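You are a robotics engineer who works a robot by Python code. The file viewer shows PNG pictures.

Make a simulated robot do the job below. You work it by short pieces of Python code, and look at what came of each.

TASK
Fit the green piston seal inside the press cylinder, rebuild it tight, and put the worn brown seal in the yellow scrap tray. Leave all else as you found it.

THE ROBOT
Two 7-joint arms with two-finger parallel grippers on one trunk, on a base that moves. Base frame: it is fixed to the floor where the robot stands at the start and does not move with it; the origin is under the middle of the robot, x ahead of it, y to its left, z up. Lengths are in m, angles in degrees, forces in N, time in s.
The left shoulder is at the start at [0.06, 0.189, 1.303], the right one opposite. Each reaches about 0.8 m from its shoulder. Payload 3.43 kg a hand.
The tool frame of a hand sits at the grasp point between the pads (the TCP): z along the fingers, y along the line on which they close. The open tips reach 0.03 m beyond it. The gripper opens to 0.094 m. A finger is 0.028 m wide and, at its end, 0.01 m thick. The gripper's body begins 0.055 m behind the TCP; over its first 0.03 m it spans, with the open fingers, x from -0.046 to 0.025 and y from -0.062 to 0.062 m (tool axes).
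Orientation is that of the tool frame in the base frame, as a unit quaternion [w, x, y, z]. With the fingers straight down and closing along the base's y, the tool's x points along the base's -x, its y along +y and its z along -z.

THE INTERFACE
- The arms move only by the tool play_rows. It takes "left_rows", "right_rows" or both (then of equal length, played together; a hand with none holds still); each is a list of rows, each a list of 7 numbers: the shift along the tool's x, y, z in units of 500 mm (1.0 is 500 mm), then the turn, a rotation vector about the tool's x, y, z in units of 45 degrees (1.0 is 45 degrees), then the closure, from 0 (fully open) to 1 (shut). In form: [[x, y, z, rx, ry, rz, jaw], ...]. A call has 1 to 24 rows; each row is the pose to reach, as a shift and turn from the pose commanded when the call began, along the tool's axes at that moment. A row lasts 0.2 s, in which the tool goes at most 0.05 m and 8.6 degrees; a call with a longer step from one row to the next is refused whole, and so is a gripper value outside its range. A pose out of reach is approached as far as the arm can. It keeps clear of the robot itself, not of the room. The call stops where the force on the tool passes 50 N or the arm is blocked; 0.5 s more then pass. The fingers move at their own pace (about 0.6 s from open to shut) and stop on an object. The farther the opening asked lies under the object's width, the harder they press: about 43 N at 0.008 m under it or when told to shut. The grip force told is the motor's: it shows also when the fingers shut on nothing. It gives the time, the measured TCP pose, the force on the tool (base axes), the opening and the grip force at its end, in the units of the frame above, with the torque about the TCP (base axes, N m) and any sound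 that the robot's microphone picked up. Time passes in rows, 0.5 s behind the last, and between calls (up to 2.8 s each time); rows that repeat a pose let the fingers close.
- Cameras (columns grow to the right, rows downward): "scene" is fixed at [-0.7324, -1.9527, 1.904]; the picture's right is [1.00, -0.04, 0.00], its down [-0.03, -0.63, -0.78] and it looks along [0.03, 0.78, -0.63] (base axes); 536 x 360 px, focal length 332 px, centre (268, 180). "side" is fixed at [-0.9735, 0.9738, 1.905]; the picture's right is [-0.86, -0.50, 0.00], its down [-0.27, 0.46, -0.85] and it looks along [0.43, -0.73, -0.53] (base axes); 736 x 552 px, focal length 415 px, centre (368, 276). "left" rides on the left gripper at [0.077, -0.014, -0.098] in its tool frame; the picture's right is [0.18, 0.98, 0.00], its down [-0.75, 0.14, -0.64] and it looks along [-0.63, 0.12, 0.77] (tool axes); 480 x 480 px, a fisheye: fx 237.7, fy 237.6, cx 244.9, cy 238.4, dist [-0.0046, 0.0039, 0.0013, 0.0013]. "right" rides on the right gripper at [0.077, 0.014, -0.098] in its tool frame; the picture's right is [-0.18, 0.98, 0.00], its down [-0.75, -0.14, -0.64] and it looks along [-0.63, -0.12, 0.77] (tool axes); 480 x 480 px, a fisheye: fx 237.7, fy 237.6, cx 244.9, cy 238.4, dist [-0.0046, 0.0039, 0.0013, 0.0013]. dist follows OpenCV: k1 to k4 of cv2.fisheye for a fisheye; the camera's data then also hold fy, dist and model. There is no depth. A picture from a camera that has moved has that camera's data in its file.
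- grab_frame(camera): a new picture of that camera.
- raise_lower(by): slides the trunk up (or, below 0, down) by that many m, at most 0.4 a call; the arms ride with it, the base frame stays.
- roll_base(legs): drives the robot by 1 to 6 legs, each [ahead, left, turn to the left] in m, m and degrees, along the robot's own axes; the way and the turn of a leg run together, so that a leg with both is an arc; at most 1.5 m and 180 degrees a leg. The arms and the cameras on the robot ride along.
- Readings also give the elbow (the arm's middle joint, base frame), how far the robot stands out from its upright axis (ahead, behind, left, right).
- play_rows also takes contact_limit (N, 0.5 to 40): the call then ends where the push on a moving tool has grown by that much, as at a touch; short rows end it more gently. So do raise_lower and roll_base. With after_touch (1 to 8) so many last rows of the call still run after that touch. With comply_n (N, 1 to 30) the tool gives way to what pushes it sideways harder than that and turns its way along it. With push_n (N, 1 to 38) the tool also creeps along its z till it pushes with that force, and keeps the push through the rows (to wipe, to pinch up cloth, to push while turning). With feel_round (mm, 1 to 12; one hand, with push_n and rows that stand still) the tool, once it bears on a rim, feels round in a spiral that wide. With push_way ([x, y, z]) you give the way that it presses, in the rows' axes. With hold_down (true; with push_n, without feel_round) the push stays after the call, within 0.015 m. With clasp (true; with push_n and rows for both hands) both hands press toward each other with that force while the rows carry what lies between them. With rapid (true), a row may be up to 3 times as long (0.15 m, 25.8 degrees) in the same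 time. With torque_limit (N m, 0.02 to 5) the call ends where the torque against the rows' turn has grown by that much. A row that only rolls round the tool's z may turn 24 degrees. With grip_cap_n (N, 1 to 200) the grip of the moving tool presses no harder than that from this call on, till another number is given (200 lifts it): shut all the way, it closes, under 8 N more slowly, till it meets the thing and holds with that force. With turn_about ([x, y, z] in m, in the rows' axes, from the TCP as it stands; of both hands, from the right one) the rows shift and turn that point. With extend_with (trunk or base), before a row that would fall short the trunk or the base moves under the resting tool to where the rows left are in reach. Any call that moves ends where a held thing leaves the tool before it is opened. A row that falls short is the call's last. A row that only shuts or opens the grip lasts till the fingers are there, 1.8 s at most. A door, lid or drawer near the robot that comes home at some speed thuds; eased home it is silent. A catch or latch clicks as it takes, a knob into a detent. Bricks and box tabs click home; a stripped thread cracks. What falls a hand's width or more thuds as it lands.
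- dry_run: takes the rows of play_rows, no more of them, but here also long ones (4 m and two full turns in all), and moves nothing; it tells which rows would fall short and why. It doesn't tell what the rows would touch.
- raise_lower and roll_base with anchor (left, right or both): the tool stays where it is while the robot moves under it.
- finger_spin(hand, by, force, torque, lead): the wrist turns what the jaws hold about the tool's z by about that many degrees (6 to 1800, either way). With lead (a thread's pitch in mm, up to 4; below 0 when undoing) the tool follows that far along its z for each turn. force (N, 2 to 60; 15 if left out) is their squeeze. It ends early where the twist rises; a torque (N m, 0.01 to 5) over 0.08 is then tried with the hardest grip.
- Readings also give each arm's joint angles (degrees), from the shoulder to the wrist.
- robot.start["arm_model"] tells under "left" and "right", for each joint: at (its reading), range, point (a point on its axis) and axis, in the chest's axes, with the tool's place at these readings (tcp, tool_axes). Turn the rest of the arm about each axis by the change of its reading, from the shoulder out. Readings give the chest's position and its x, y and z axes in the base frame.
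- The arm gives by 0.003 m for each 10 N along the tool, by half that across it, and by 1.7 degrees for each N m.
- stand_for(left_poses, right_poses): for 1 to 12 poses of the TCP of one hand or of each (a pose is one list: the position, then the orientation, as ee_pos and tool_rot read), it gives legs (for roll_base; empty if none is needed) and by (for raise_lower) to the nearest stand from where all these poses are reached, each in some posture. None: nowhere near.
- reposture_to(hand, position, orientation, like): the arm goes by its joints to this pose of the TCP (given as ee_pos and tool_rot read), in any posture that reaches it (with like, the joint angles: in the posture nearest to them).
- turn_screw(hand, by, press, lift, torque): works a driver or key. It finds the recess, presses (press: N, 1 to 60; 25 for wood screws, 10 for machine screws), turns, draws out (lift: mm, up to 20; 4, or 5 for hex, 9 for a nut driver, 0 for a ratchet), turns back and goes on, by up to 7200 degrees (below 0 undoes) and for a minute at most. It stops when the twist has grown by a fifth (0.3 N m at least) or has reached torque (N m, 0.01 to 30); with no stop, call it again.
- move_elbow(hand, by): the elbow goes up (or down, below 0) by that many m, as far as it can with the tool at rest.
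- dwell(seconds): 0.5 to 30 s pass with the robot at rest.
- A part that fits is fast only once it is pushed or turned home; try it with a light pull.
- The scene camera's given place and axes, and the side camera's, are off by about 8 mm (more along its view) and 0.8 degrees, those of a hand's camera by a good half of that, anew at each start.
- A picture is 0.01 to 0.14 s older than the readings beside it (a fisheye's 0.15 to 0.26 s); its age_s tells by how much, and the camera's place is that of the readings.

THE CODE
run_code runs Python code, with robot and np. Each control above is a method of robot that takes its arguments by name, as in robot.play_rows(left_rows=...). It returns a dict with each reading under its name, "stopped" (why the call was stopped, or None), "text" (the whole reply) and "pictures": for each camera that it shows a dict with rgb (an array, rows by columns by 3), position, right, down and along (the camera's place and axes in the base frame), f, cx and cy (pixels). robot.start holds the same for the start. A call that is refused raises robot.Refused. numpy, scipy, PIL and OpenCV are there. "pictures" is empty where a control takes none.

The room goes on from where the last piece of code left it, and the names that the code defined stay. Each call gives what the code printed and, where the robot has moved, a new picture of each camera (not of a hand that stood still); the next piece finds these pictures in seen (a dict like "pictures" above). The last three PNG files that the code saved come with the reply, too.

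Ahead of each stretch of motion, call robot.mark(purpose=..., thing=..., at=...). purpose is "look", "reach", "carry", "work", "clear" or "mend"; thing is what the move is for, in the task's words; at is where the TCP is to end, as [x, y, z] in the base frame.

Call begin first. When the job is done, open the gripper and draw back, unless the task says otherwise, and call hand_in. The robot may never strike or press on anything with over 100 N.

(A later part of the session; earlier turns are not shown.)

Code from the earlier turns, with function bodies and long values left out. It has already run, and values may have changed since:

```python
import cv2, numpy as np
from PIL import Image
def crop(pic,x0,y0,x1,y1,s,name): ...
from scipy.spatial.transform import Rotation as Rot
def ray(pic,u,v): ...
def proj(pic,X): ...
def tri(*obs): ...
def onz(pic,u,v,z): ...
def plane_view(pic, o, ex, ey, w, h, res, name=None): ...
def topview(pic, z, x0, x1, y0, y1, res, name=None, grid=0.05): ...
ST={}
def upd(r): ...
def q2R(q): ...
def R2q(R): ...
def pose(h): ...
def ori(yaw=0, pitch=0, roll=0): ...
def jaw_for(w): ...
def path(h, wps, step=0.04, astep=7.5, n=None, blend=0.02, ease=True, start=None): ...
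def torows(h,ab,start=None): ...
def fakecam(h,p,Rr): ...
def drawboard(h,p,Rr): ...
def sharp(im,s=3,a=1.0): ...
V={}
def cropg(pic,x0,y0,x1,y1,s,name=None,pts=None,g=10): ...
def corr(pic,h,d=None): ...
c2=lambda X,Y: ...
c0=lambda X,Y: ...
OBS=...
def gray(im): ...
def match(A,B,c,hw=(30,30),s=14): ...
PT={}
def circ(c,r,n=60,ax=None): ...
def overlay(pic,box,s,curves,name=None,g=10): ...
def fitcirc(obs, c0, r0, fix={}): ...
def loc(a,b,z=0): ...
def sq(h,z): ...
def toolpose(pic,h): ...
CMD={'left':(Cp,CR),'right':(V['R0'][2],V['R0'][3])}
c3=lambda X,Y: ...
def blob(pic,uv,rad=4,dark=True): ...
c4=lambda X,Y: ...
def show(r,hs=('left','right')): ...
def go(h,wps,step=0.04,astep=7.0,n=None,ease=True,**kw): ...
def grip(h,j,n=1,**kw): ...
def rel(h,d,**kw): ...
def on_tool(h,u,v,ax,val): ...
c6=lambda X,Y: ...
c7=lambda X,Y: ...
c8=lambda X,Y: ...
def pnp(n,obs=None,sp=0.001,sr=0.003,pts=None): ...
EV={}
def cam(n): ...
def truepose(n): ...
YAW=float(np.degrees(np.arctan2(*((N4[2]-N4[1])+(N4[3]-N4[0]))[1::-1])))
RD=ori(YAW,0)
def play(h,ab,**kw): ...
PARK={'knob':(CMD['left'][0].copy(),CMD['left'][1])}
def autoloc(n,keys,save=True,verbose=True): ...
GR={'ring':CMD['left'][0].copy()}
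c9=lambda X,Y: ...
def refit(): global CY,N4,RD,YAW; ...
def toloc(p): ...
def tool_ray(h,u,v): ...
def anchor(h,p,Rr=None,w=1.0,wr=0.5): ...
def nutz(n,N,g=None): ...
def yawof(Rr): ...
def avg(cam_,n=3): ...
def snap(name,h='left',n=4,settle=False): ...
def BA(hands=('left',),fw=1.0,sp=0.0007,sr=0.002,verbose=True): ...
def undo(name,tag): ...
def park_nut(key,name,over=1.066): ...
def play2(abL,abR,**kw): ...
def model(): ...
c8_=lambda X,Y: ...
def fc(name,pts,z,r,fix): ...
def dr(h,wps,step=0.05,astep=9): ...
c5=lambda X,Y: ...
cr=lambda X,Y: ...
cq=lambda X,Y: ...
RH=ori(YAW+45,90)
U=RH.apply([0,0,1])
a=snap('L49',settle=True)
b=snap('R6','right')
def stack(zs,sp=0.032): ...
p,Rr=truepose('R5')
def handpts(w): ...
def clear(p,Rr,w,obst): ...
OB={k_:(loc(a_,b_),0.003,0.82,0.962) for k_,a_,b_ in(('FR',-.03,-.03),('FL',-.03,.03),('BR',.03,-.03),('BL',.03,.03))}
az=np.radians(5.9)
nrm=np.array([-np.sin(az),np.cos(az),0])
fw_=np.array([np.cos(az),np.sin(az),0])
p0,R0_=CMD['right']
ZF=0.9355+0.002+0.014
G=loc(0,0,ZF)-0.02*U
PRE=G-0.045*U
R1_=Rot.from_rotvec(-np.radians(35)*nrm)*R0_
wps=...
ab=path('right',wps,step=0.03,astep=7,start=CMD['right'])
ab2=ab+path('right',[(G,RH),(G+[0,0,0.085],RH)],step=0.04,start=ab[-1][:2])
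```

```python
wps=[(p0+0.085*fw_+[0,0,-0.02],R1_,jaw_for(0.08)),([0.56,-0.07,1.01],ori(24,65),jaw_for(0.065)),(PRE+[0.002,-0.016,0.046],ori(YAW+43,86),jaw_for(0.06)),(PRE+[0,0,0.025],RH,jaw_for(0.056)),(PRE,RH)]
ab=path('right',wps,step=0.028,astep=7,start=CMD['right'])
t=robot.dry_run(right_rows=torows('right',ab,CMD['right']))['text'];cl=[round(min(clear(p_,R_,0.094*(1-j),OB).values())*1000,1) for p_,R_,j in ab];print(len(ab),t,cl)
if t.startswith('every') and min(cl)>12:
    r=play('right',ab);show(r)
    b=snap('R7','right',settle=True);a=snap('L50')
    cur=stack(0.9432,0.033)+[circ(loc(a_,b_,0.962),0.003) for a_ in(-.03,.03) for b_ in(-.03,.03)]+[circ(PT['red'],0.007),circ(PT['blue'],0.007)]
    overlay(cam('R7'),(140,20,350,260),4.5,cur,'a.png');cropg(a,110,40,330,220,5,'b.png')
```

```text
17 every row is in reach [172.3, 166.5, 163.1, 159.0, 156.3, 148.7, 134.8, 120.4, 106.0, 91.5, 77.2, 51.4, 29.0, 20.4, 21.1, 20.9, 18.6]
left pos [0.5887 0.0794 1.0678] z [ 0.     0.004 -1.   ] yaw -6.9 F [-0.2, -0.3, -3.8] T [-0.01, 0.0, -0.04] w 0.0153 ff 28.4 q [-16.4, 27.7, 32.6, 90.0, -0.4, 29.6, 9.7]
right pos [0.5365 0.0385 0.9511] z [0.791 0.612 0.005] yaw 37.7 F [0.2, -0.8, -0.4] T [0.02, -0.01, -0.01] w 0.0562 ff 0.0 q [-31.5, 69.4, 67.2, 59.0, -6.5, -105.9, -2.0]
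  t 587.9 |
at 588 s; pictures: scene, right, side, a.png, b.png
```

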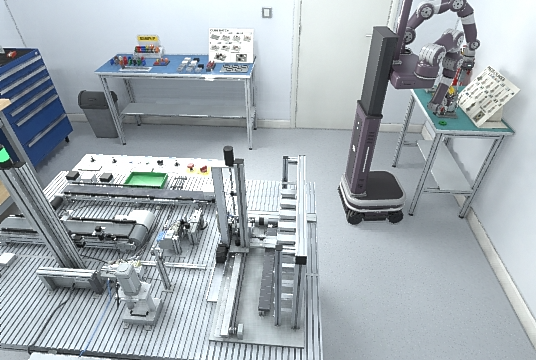

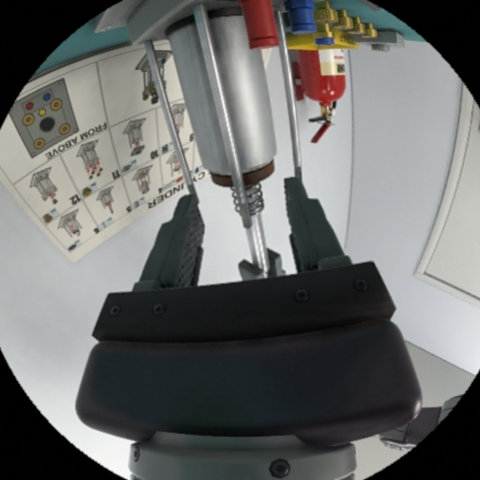

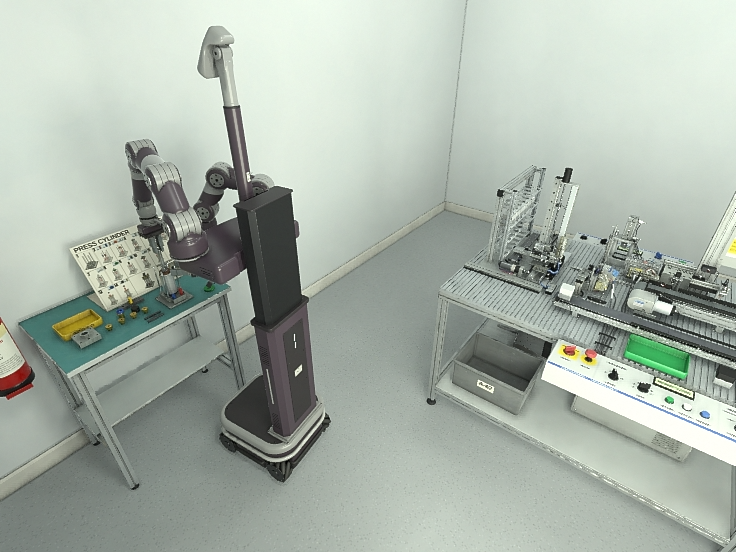

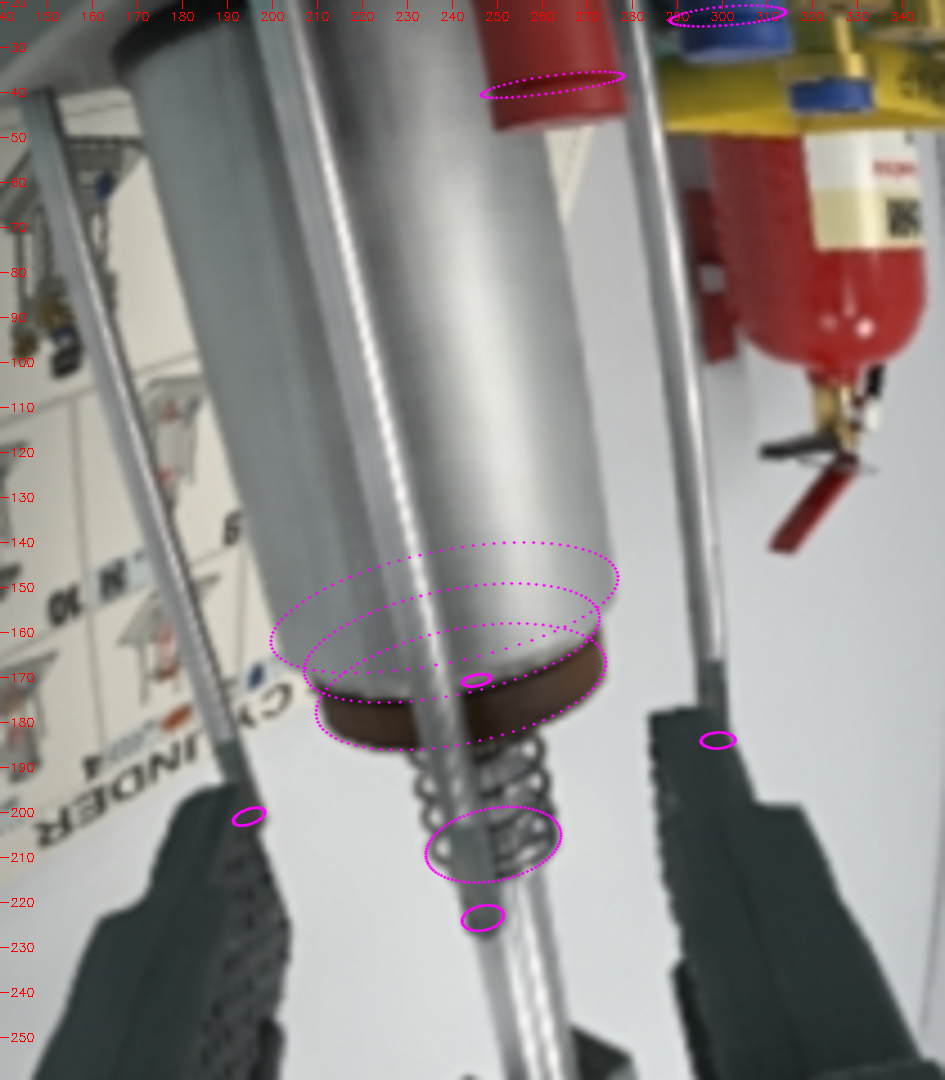

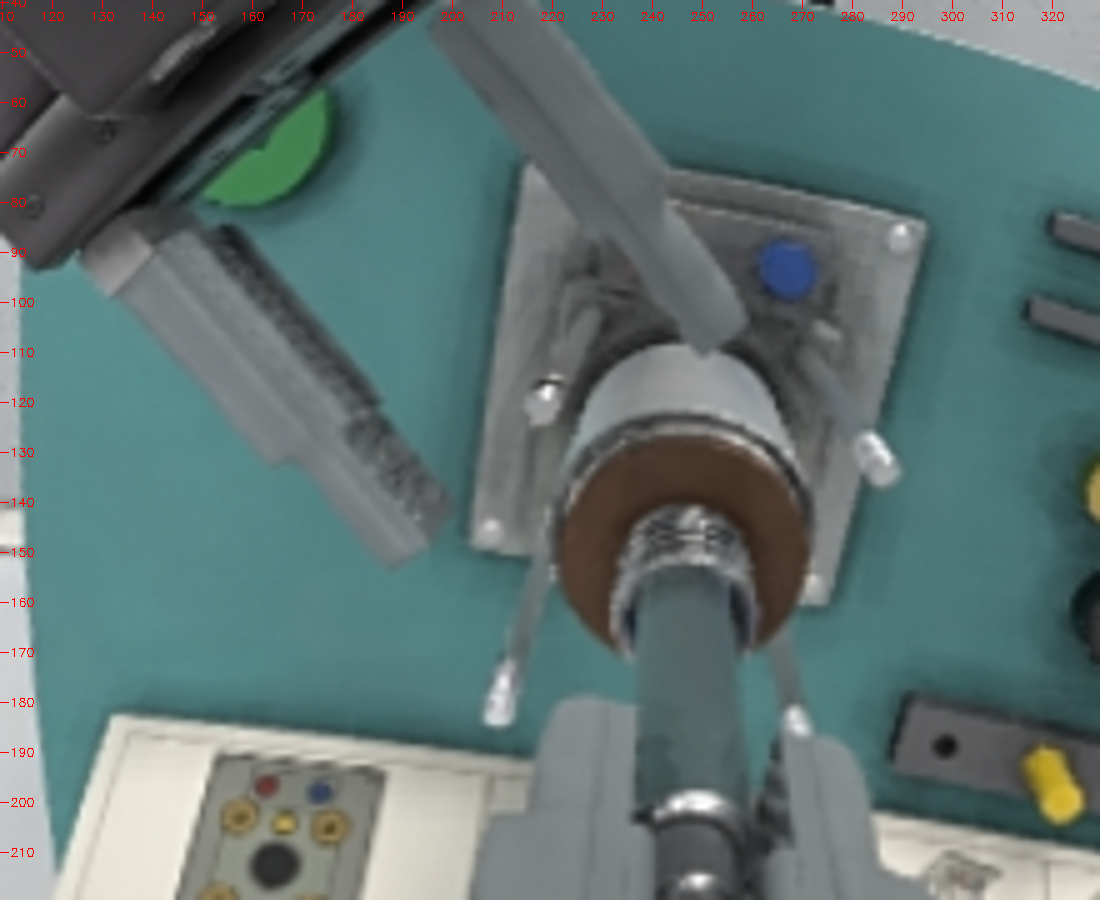

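```python
autoloc('L50',['h1','h3','pFL','pBR','pFR'],save=False)
def fingers(p,Rr,w):
    out=[]
    for s_ in(-1,1):
        y0=s_*w/2;y1=s_*(w/2+0.0095)
        out.append(p+Rr.apply([[0.014,y0,-0.0],[0.014,y0,0.03],[-0.014,y0,0.03],[-0.014,y0,-0.0]]))
        out.append(p+Rr.apply([[-0.014,y0,0.03],[-0.014,y1,0.03],[-0.014,y1,0.002],[-0.014,y1+s_*0.0047,0.002],[-0.014,y1+s_*0.0047,-0.04]]))
    return out
pr,Rrr=toolpose(V['R7'][1],'right');print(pr,CMD['right'][0],Rrr.apply([0,0,1]),Rrr.apply([0,1,0]))
overlay(cam('L50'),(150,70,290,190),8,fingers(pr,Rrr,0.0562)+stack(0.9432,0.033)[:1]+[circ(loc(a_,b_,0.962),0.003) for a_ in(-.03,.03) for b_ in(-.03,.03)],'a.png');
lines=[np.array([loc(a_,b_,z) for z in np.linspace(0.825,0.962,40)]) for a_,b_ in((-.03,-.03),(-.03,.03),(.03,-.03))]
overlay(cam('R7'),(130,0,330,240),4.5,lines+[circ(loc(0,0,0.825),0.029),circ(loc(0,0,0.9285),0.0283),sq(0.039,0.823)],'b.png');
```

```text
L50 true [0.5886 0.0791 1.0674] minus CMD mm [ 1.2  0.1 -0.1] rot [0.24 0.04 0.25] res 0.12
[0.53697953 0.03788905 0.95146015] [0.53607025 0.03912725 0.9515    ] [ 7.89310453e-01  6.13993939e-01 -6.72044622e-04] [-0.61399385  0.78930805 -0.00208972]
at 588 s; pictures: a.png, b.png
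```

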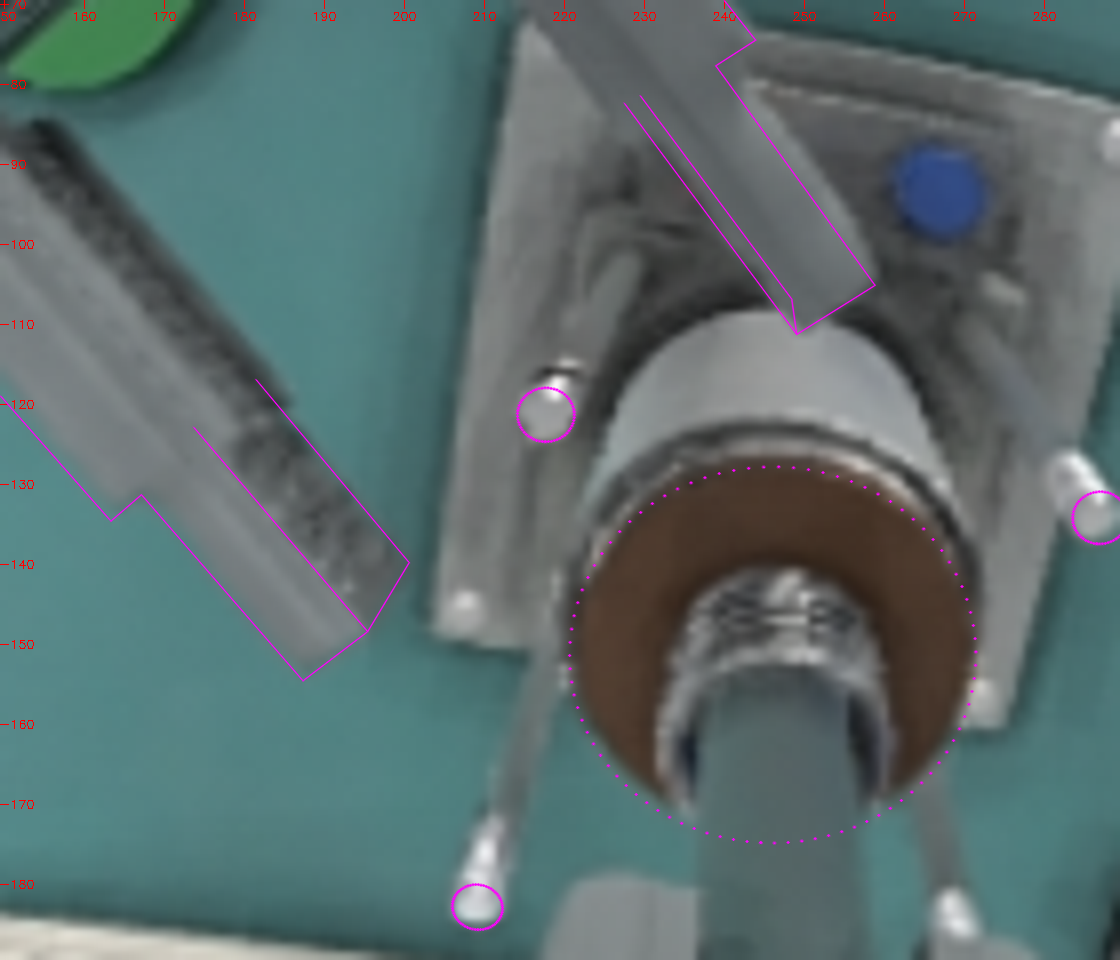

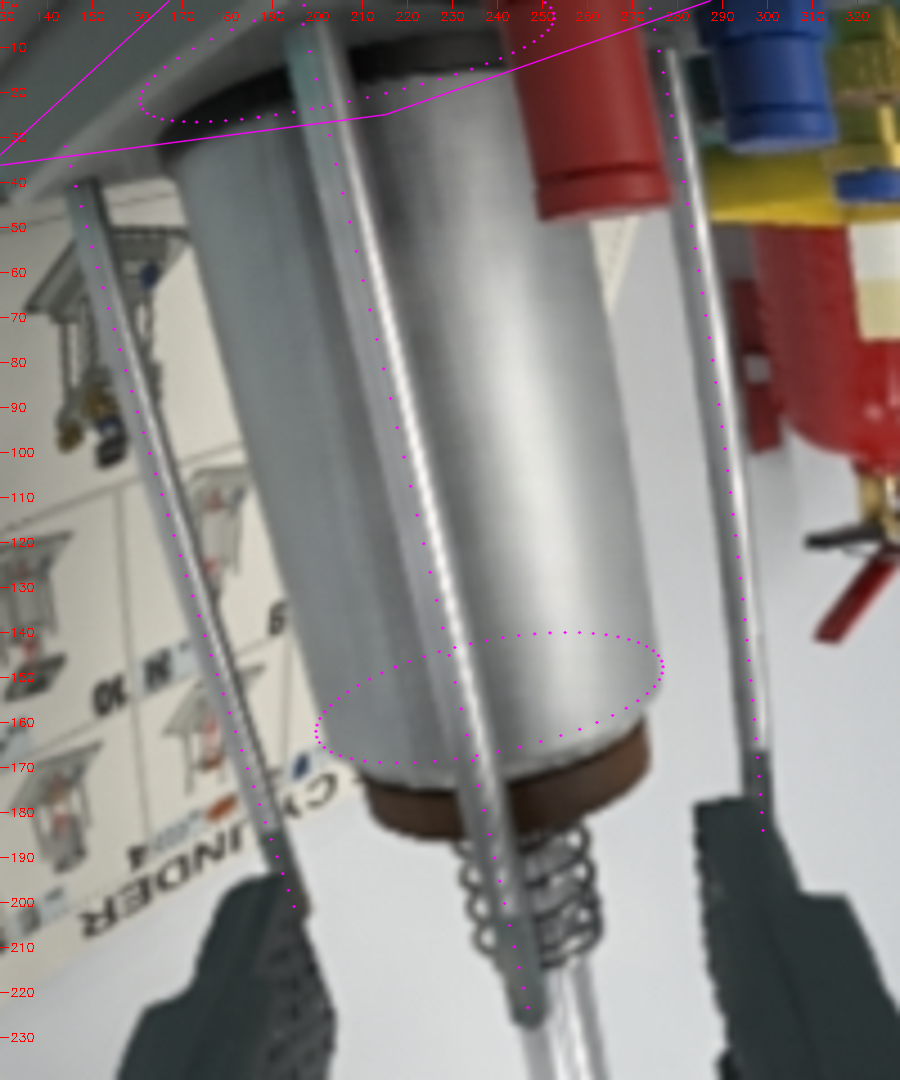

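```python
b=avg('right',12);V['R7']=('right',b,*V['R7'][2:])
im=cropg(b,190,135,290,195,11,g=5).astype(float);im=np.clip((im-40)*1.6,0,255).astype(np.uint8)
Image.fromarray(im).save('a.png')
bush=np.array([PARK['bush'][0][0],PARK['bush'][0][1],0.843])
cur=[circ(bush,0.013),circ(PT['pFL'],0.012),circ(PT['pBR'],0.012),circ(PT['pFR'],0.012),circ(PT['pBL'],0.012)]
overlay(cam('R7'),(290,0,400,60),10,cur,'b.png');
print(cam('R7')['position'],b['position'])
print(tri((cam('R7'),263,46),(cam('L43'),238,96),(cam('L0'),*OBS['red']['L0']),(cam('R5'),*OBS['red']['R5'])))
```

```text
[ 0.44796898 -0.01159089  0.87317243] [ 0.451  -0.0107  0.8745]
(array([0.53123902, 0.06830296, 0.85968595]), [0.0018, 0.0011, 0.0016, 0.0012])
at 588 s; pictures: a.png, b.png
```

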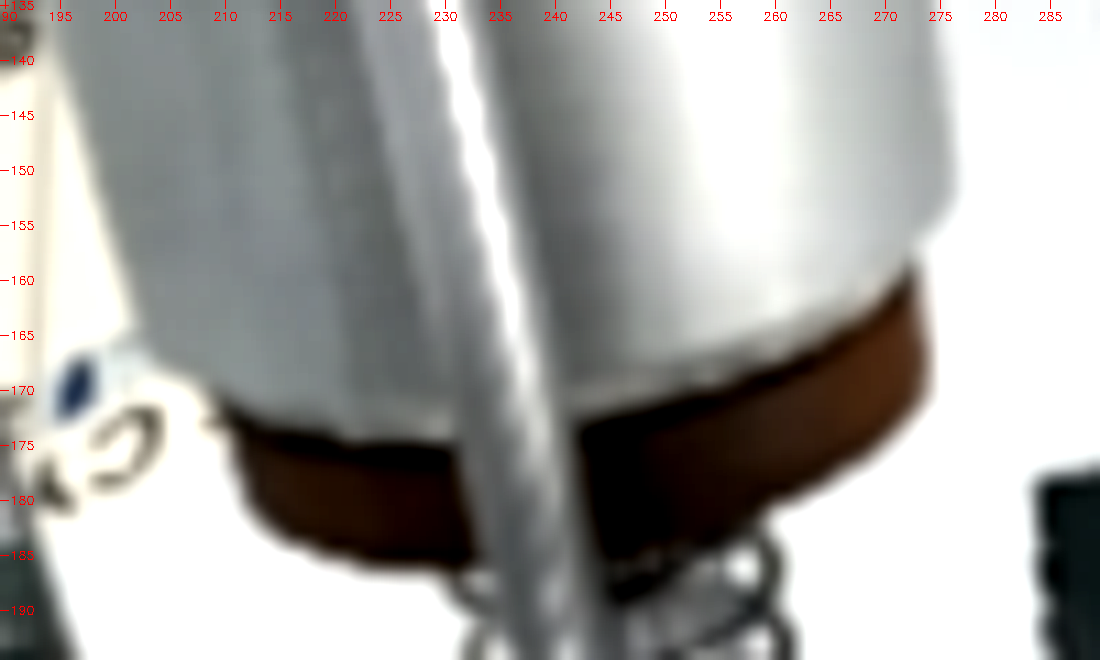

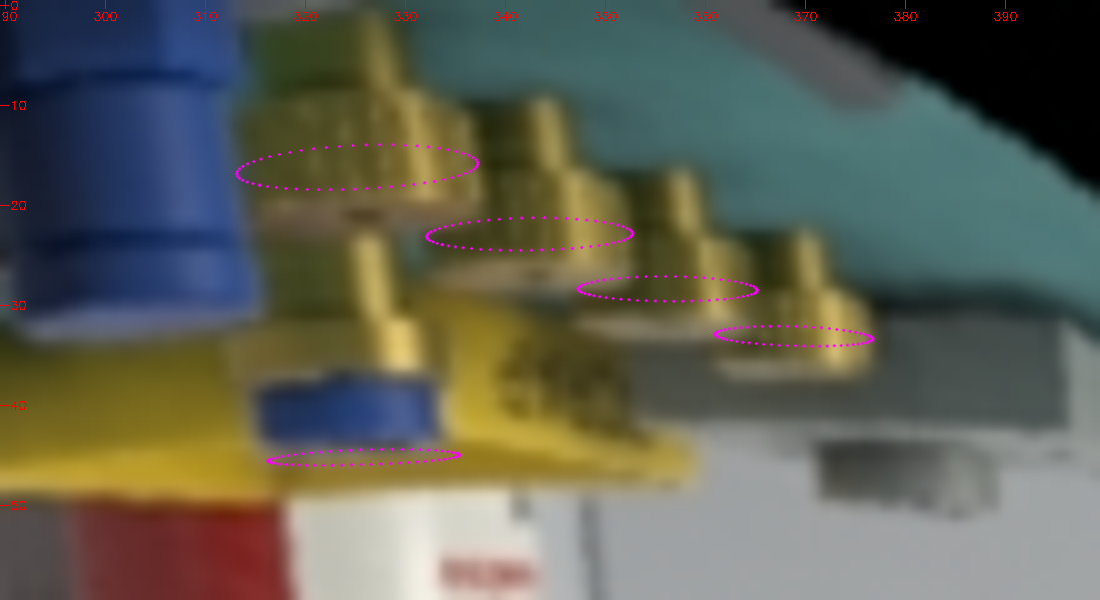

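```python
Yt=RH.apply([0,1,0])
p0=CMD['right'][0]
r=go('right',[(p0+0.012*U+0.0012*Yt,),(p0+0.044*U+0.0012*Yt,)],n=9,ease=False,contact_limit=5)
b=snap('R8','right',n=8,settle=True);a=snap('L51');print(ST['right_mean force'])
autoloc('L51',['h1','h3','pFL','pBR','pFR'],save=False)
pr,Rrr=toolpose(b,'right');print(pr,CMD['right'][0],pose('right')[0])
overlay(cam('L51'),(190,90,310,200),8,fingers(pr,Rrr,0.0562)+stack(0.9432,0.033)[:1],'a.png');
overlay(cam('R8'),(180,160,320,260),8,fingers(pr,Rrr,0.0562)+stack(0.9432,0.033),'b.png');
```

```text
right pos [0.5698 0.0678 0.9516] z [0.789 0.614 0.001] yaw 37.9 F [0.4, -0.1, -0.4] T [-0.01, 0.03, -0.01] w 0.0562 ff 0.1 q [-33.2, 70.3, 62.3, 56.2, -4.7, -98.9, -0.9]
  t 591.4 | 
[-0.15, 0.08, 0.1]
L51 true [0.5886 0.0792 1.0674] minus CMD mm [ 1.2  0.2 -0.1] rot [0.24 0.04 0.23] res 0.16
[0.57018617 0.06641511 0.9496109 ] [0.57008904 0.06705862 0.9515    ] [0.5699 0.0679 0.9516]
at 592 s; pictures: scene, right, side, a.png, b.png
```

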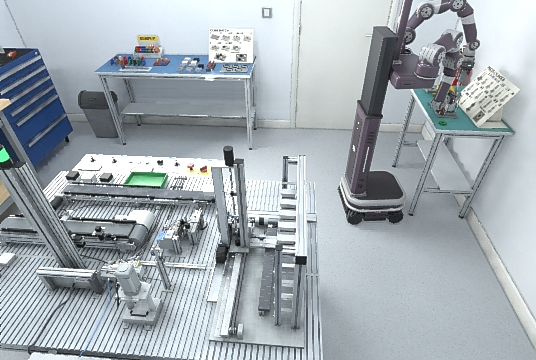

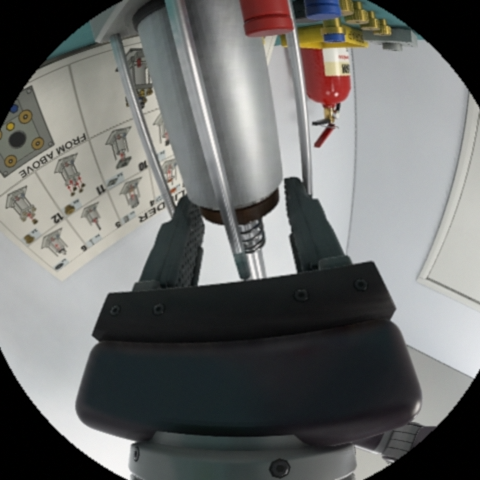

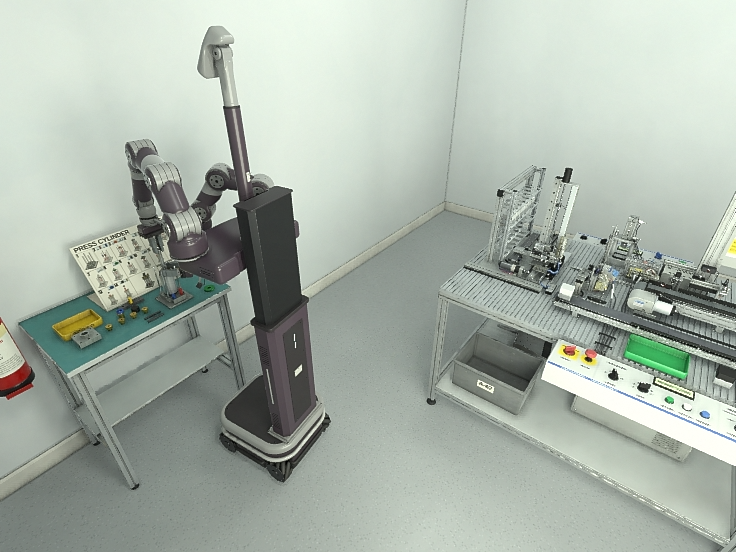

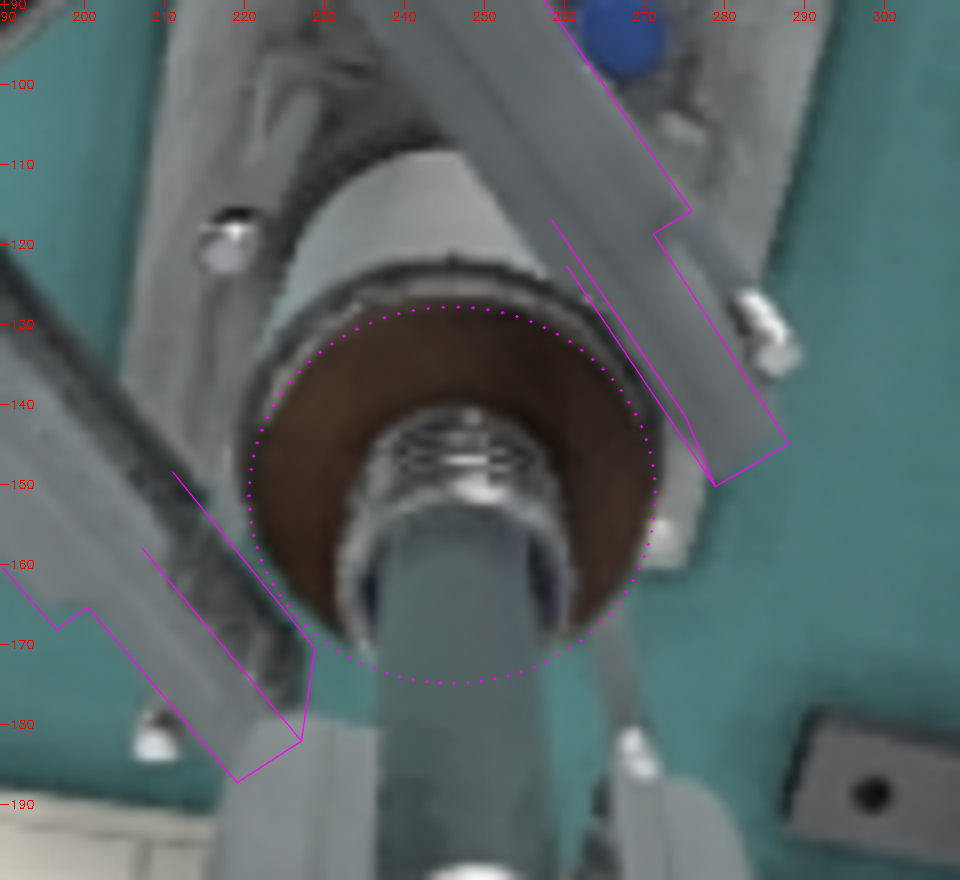

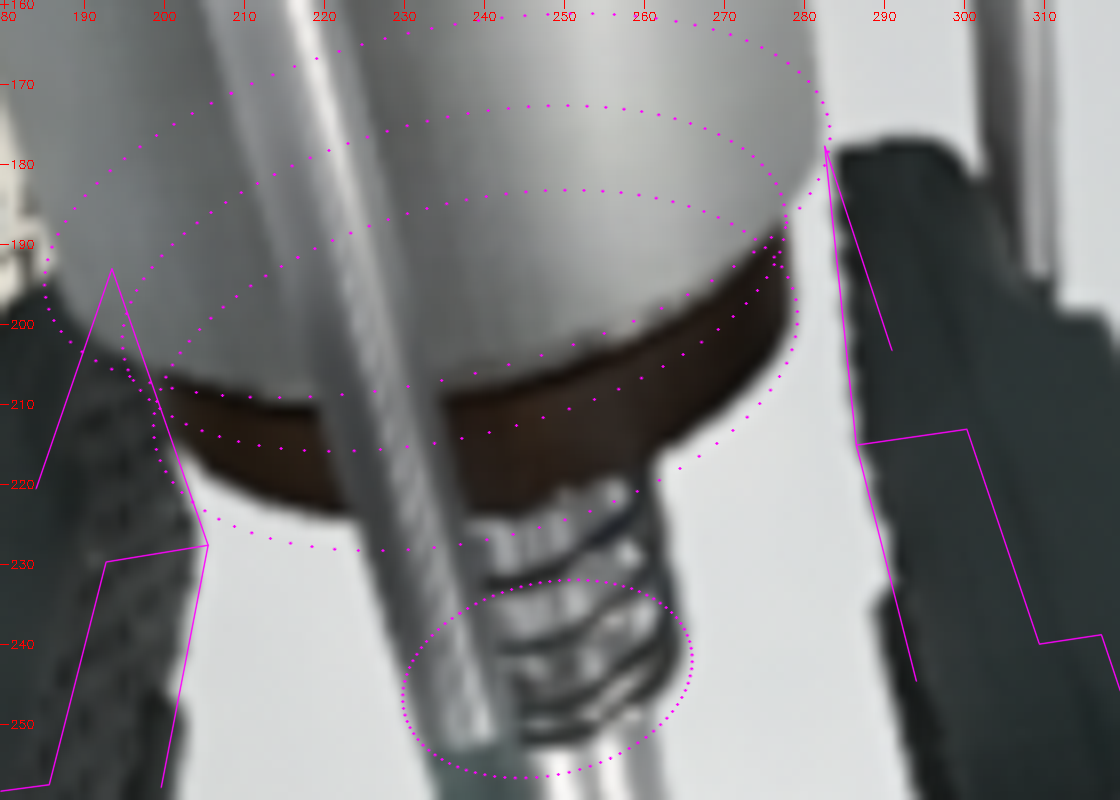

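```python
def toolcam(h):
    n=h[0].upper()+'0';c=corr(V[n][1],h);p,Rr=V[n][2],V[n][3];d=dict(c)
    for k_ in('right','down','along'): d[k_]=Rr.inv().apply(c[k_])
    d['position']=Rr.inv().apply(c['position']-p);return d
tc=toolcam('right')
# frame with z up = -x tool
Mx=np.array([[0,0,1],[0,1,0],[-1,0,0]],float)
tcu=dict(tc);
for k_ in('position','right','down','along'): tcu[k_]=Mx@tc[k_]
top=[(203,217),(210,221.8),(220,224.2),(262,216.5),(270,211),(277,204),(278.2,198)]
bot=[(202,206.8),(215,210),(240,208.5),(255,204),(268,196.5),(276,189)]
for al in(0.0195,0.021,0.0225):
    print(al,[np.round(fitcirc([(tcu,pts)],[al,0,-0.01],0.0245,{'x':al,'r':0.0245})[0]*1000,1) for pts in(top,bot)],[round(fitcirc([(tcu,pts)],[al,0,-0.01],0.0245,{'x':al,'r':0.0245})[1],2) for pts in(top,bot)])
print(np.round(fitcirc([(tcu,top)],[0.021,0,-0.01],0.0245,{'r':0.0245})[0]*1000,1))
for uv in[(284,178.3),(287,216)]: print(on_tool('right',*uv,2,0.0295))
```

```text
0.0195 [array([ 19.5,   0.2, -10.3,  24.5]), array([ 19.5,   0.5, -18.7,  24.5])] [0.87, 0.35]
0.021 [array([21. ,  0.1, -9.1, 24.5]), array([ 21. ,   0.3, -17.7,  24.5])] [0.7, 0.26]
0.0225 [array([22.5, -0.1, -7.9, 24.5]), array([ 22.5,   0.1, -16.7,  24.5])] [0.54, 0.19]
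[26.2 -0.5 -4.9 24.5]
[0.01370914 0.02890174 0.0295    ]
[-0.01444698  0.02833998  0.0295    ]
at 592 s; pictures: none, as the robot has not moved
```

```python
r=grip('right',1.0,n=2,grip_cap_n=18)
robot.mark(purpose='work',thing='piston rod of the press cylinder',at=list(GR['rod']))
r=rel('left',[0,0,-0.012],n=3,ease=False,contact_limit=6); show(r,('right',))
b=snap('R9','right',n=8,settle=True);a=snap('L52');print(ST['right_mean force'],ST['left_mean force'])
cropg(b,180,160,320,260,7,'b.png');cropg(a,190,90,310,200,7,'a.png');
```

```text
right pos [0.5702 0.0679 0.9516] z [ 0.79   0.613 -0.004] yaw 37.8 F [0.3, 0.1, -0.3] T [0.02, 0.0, -0.04] w 0.0467 ff 16.9 q [-33.2, 70.1, 62.3, 56.3, -4.7, -98.7, -0.9]
  t 592.9 | 
left pos [0.5882 0.0804 1.0558] z [ 0.     0.004 -1.   ] yaw -6.9 F [-0.2, -0.6, -2.5] T [0.0, 0.0, -0.02] w 0.0153 ff 28.7 q [-16.4, 29.4, 33.3, 89.2, -0.5, 28.0, 9.7]
  t 593.9 | 
right pos [0.5703 0.068  0.9515] z [ 0.789  0.614 -0.003] yaw 37.9 F [-0.2, -0.8, 0.4] T [0.0, 0.0, 0.01] w 0.0467 ff 17.1 q [-33.2, 70.1, 62.3, 56.4, -4.7, -98.7, -0.8]
  t 593.9 | 
[0.02, 0.28, 0.08] [-0.27, -0.02, -3.25]
at 594 s; pictures: scene, right, left, side, b.png, a.png
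```

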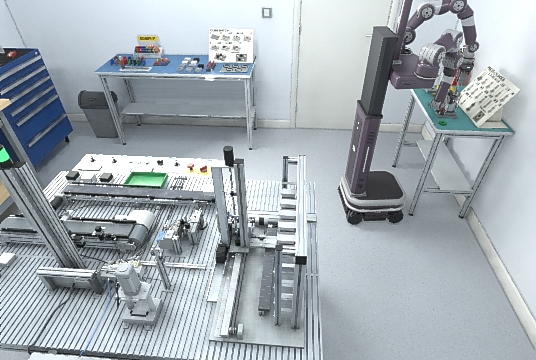

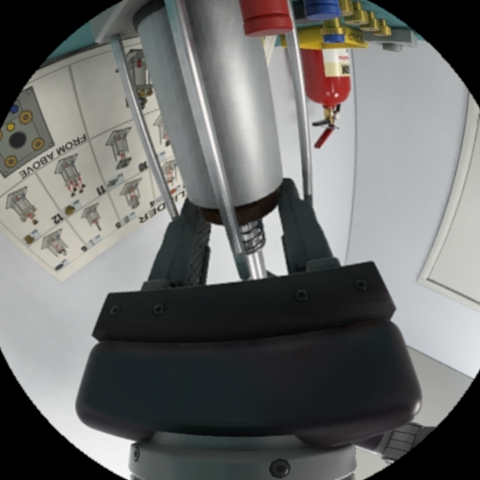

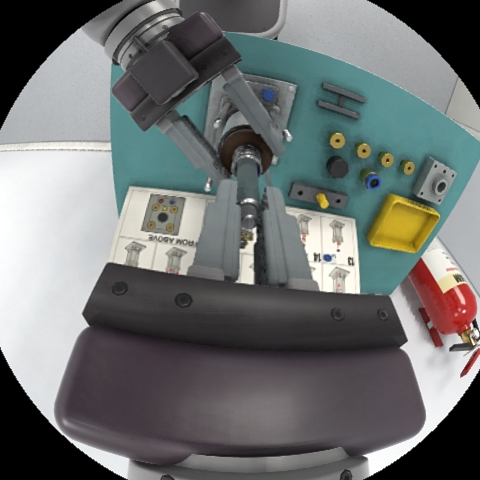

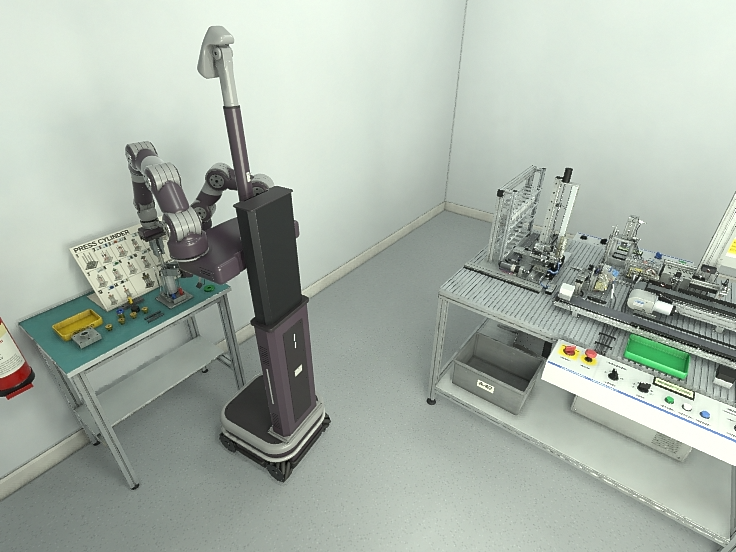

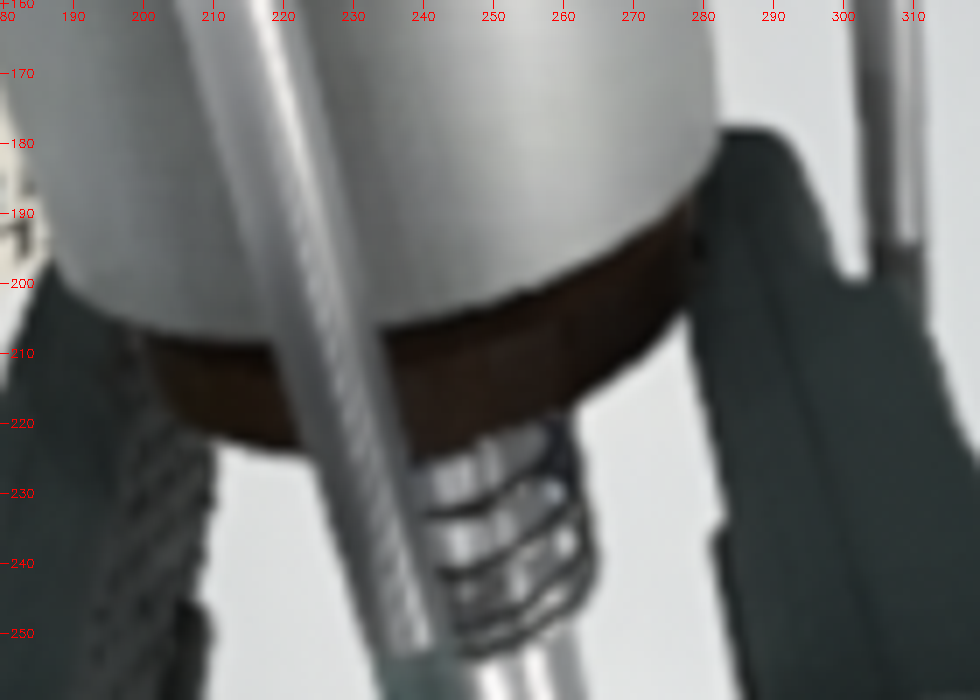

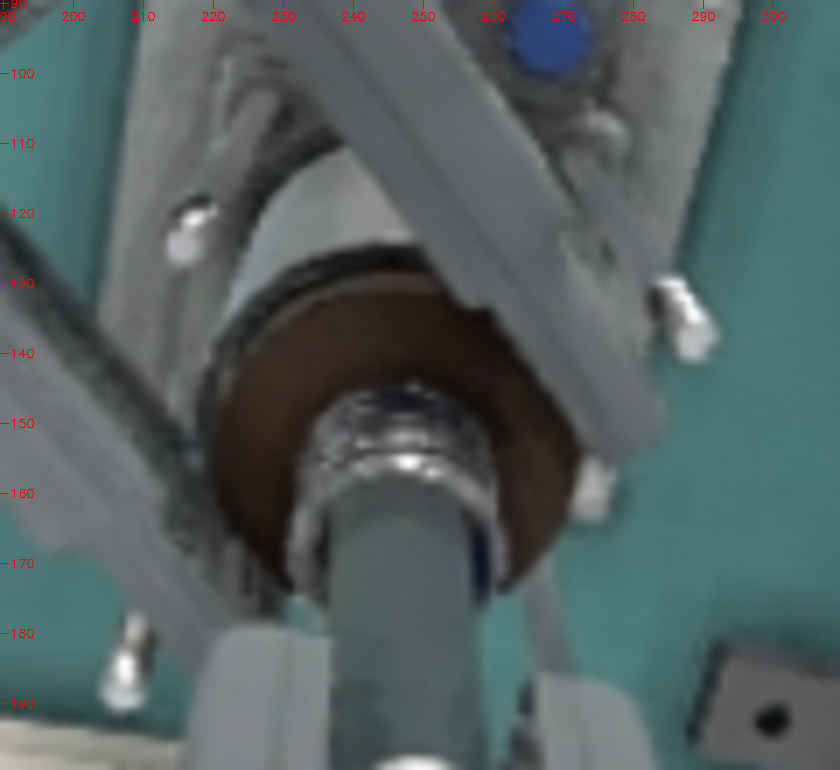

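```python
r=go('left',[(GR['rod']+[0,0,-0.002],)],n=10,ease=False,contact_limit=5); show(r,('right',))
if pose('left')[0][2]<1.0135:
    robot.mark(purpose='clear',thing='piston rod of the press cylinder',at=list(loc(-0.01,0.12,1.07)))
    r=grip('left',jaw_for(0.034))
    p0=CMD['left'][0]
    r=go('left',[(p0+[0,0,0.04],),(loc(0,0.03,1.065),RD,jaw_for(0.045)),(loc(-0.01,0.12,1.07),RD,jaw_for(0.066))],step=0.03)
a=snap('L53');b=snap('R10','right')
cropg(a,80,60,240,220,6,'a.png');
```

```text
left pos [0.5891 0.0799 1.0126] z [-0.002  0.002 -1.   ] yaw -6.9 F [-0.4, -0.9, -1.8] T [-0.01, 0.0, -0.03] w 0.0153 ff 28.1 q [-16.3, 35.5, 35.1, 85.9, -0.5, 23.5, 9.7]
  t 597.2 | stopped in row 10 (left hand): the force on the tool changed by as much as was asked; the commanded pose now lies on the row's line, as far along as the tool got
right pos [0.5699 0.0671 0.9508] z [ 0.789  0.614 -0.002] yaw 37.9 F [0.9, -0.6, -0.7] T [0.02, -0.01, 0.0] w 0.0467 ff 16.9 q [-33.2, 70.1, 62.3, 56.4, -4.7, -98.7, -0.8]
  t 597.2 | stopped in row 10 (left hand): the force on the tool changed by as much as was asked; the commanded pose now lies on the row's line, as far along as the tool got
left pos [0.5892 0.0802 1.0129] z [-0.002  0.002 -1.   ] yaw -6.9 F [-0.3, 0.0, 0.0] T [0.0, -0.01, 0.01] w 0.0346 ff 0.1 q [-16.2, 35.6, 35.0, 85.8, -0.4, 23.6, 9.5]
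  t 597.7 | 
left pos [0.5928 0.1986 1.0705] z [-0.    -0.002 -1.   ] yaw -7.1 F [0.4, -0.6, 0.3] T [0.02, 0.01, -0.02] w 0.0656 ff 0.2 q [1.4, 25.9, 33.5, 92.2, 0.0, 28.3, -8.7]
  t 600.5 |
at 601 s; pictures: scene, right, left, side, a.png
```

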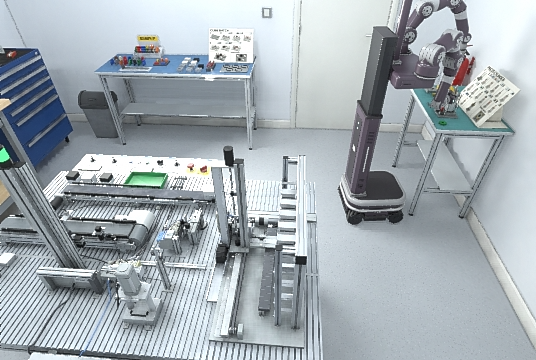

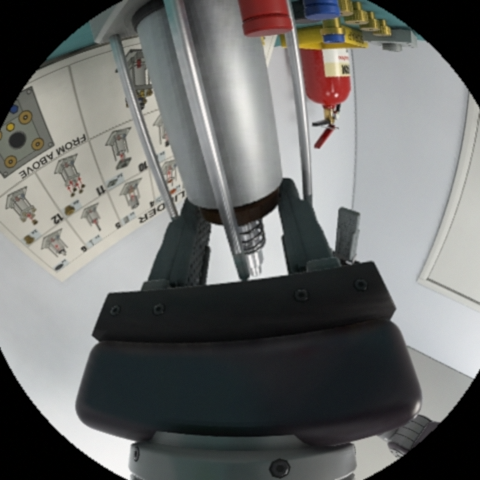

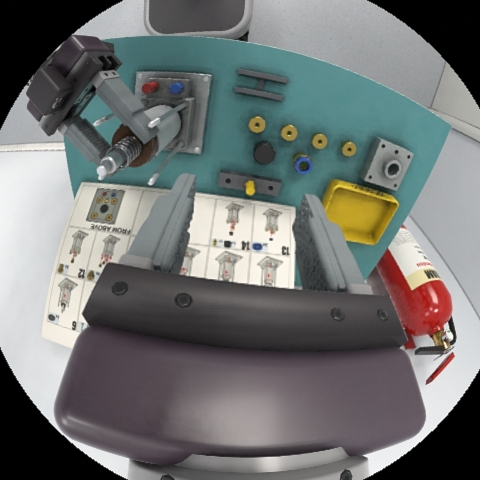

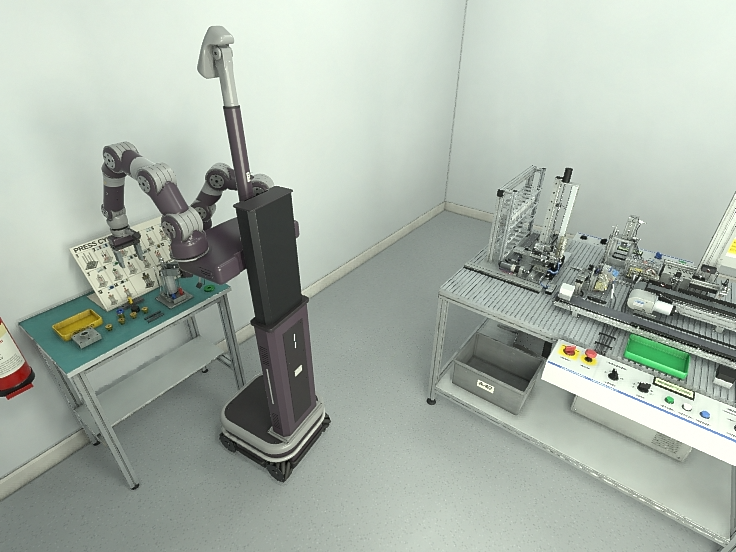

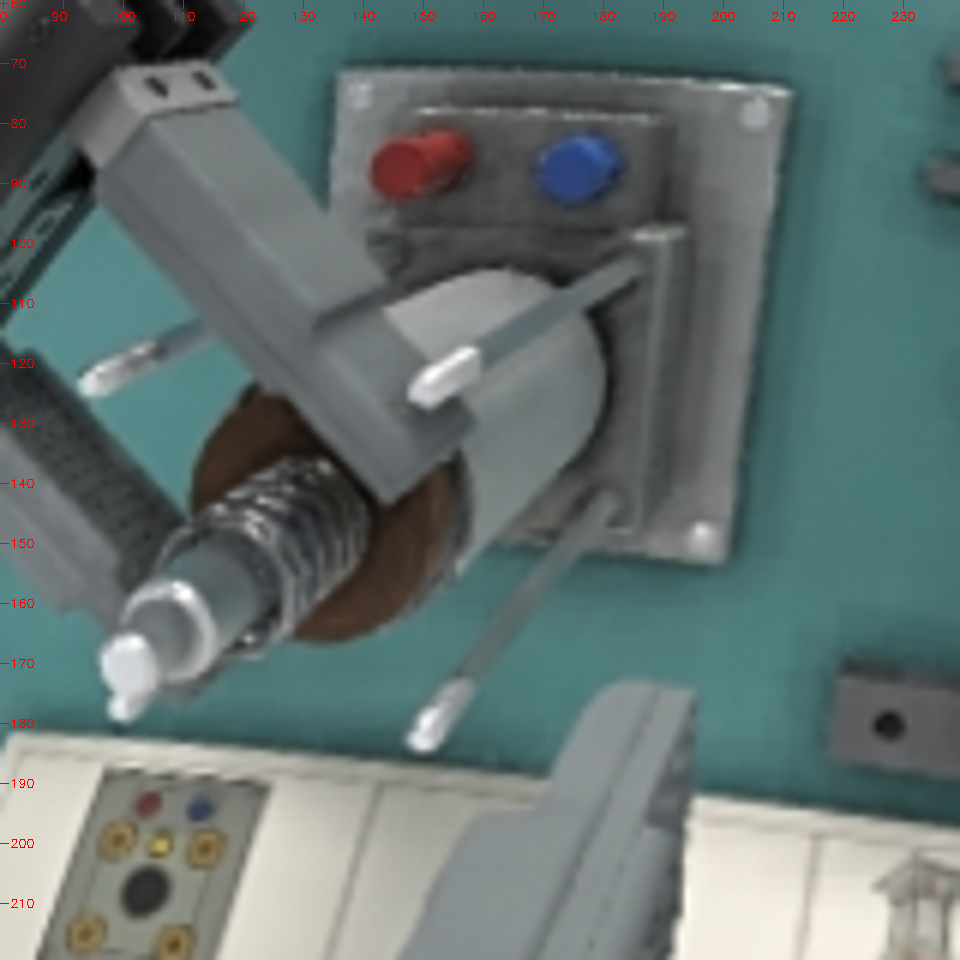

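```python
HOLD=np.array([0.61,-0.15,0.94])-0.021*U
robot.mark(purpose='carry',thing='worn brown seal with the spring',at=list(HOLD))
p0=CMD['right'][0]
print(dr('right',[(p0+[0,0,0.085],RH),([0.585,-0.03,1.03],),([0.592,-0.12,0.98],),(HOLD,)]))
r=rel('right',[0,0,0.084],n=17,ease=False,contact_limit=4)
a=snap('L54');b=snap('R11','right')
cropg(a,50,100,210,260,5,'a.png');cropg(b,170,120,330,280,5,'b.png');
```

```text
(7, 'every row is in reach')
right pos [0.5696 0.0679 1.0348] z [ 0.789  0.614 -0.005] yaw 37.9 F [0.6, -1.5, 0.1] T [0.02, 0.0, 0.0] w 0.0467 ff 18.0 q [-33.1, 47.9, 67.9, 73.4, -4.8, -99.0, -0.9]
  t 604.4 |
at 604 s; pictures: scene, right, side, a.png, b.png
```

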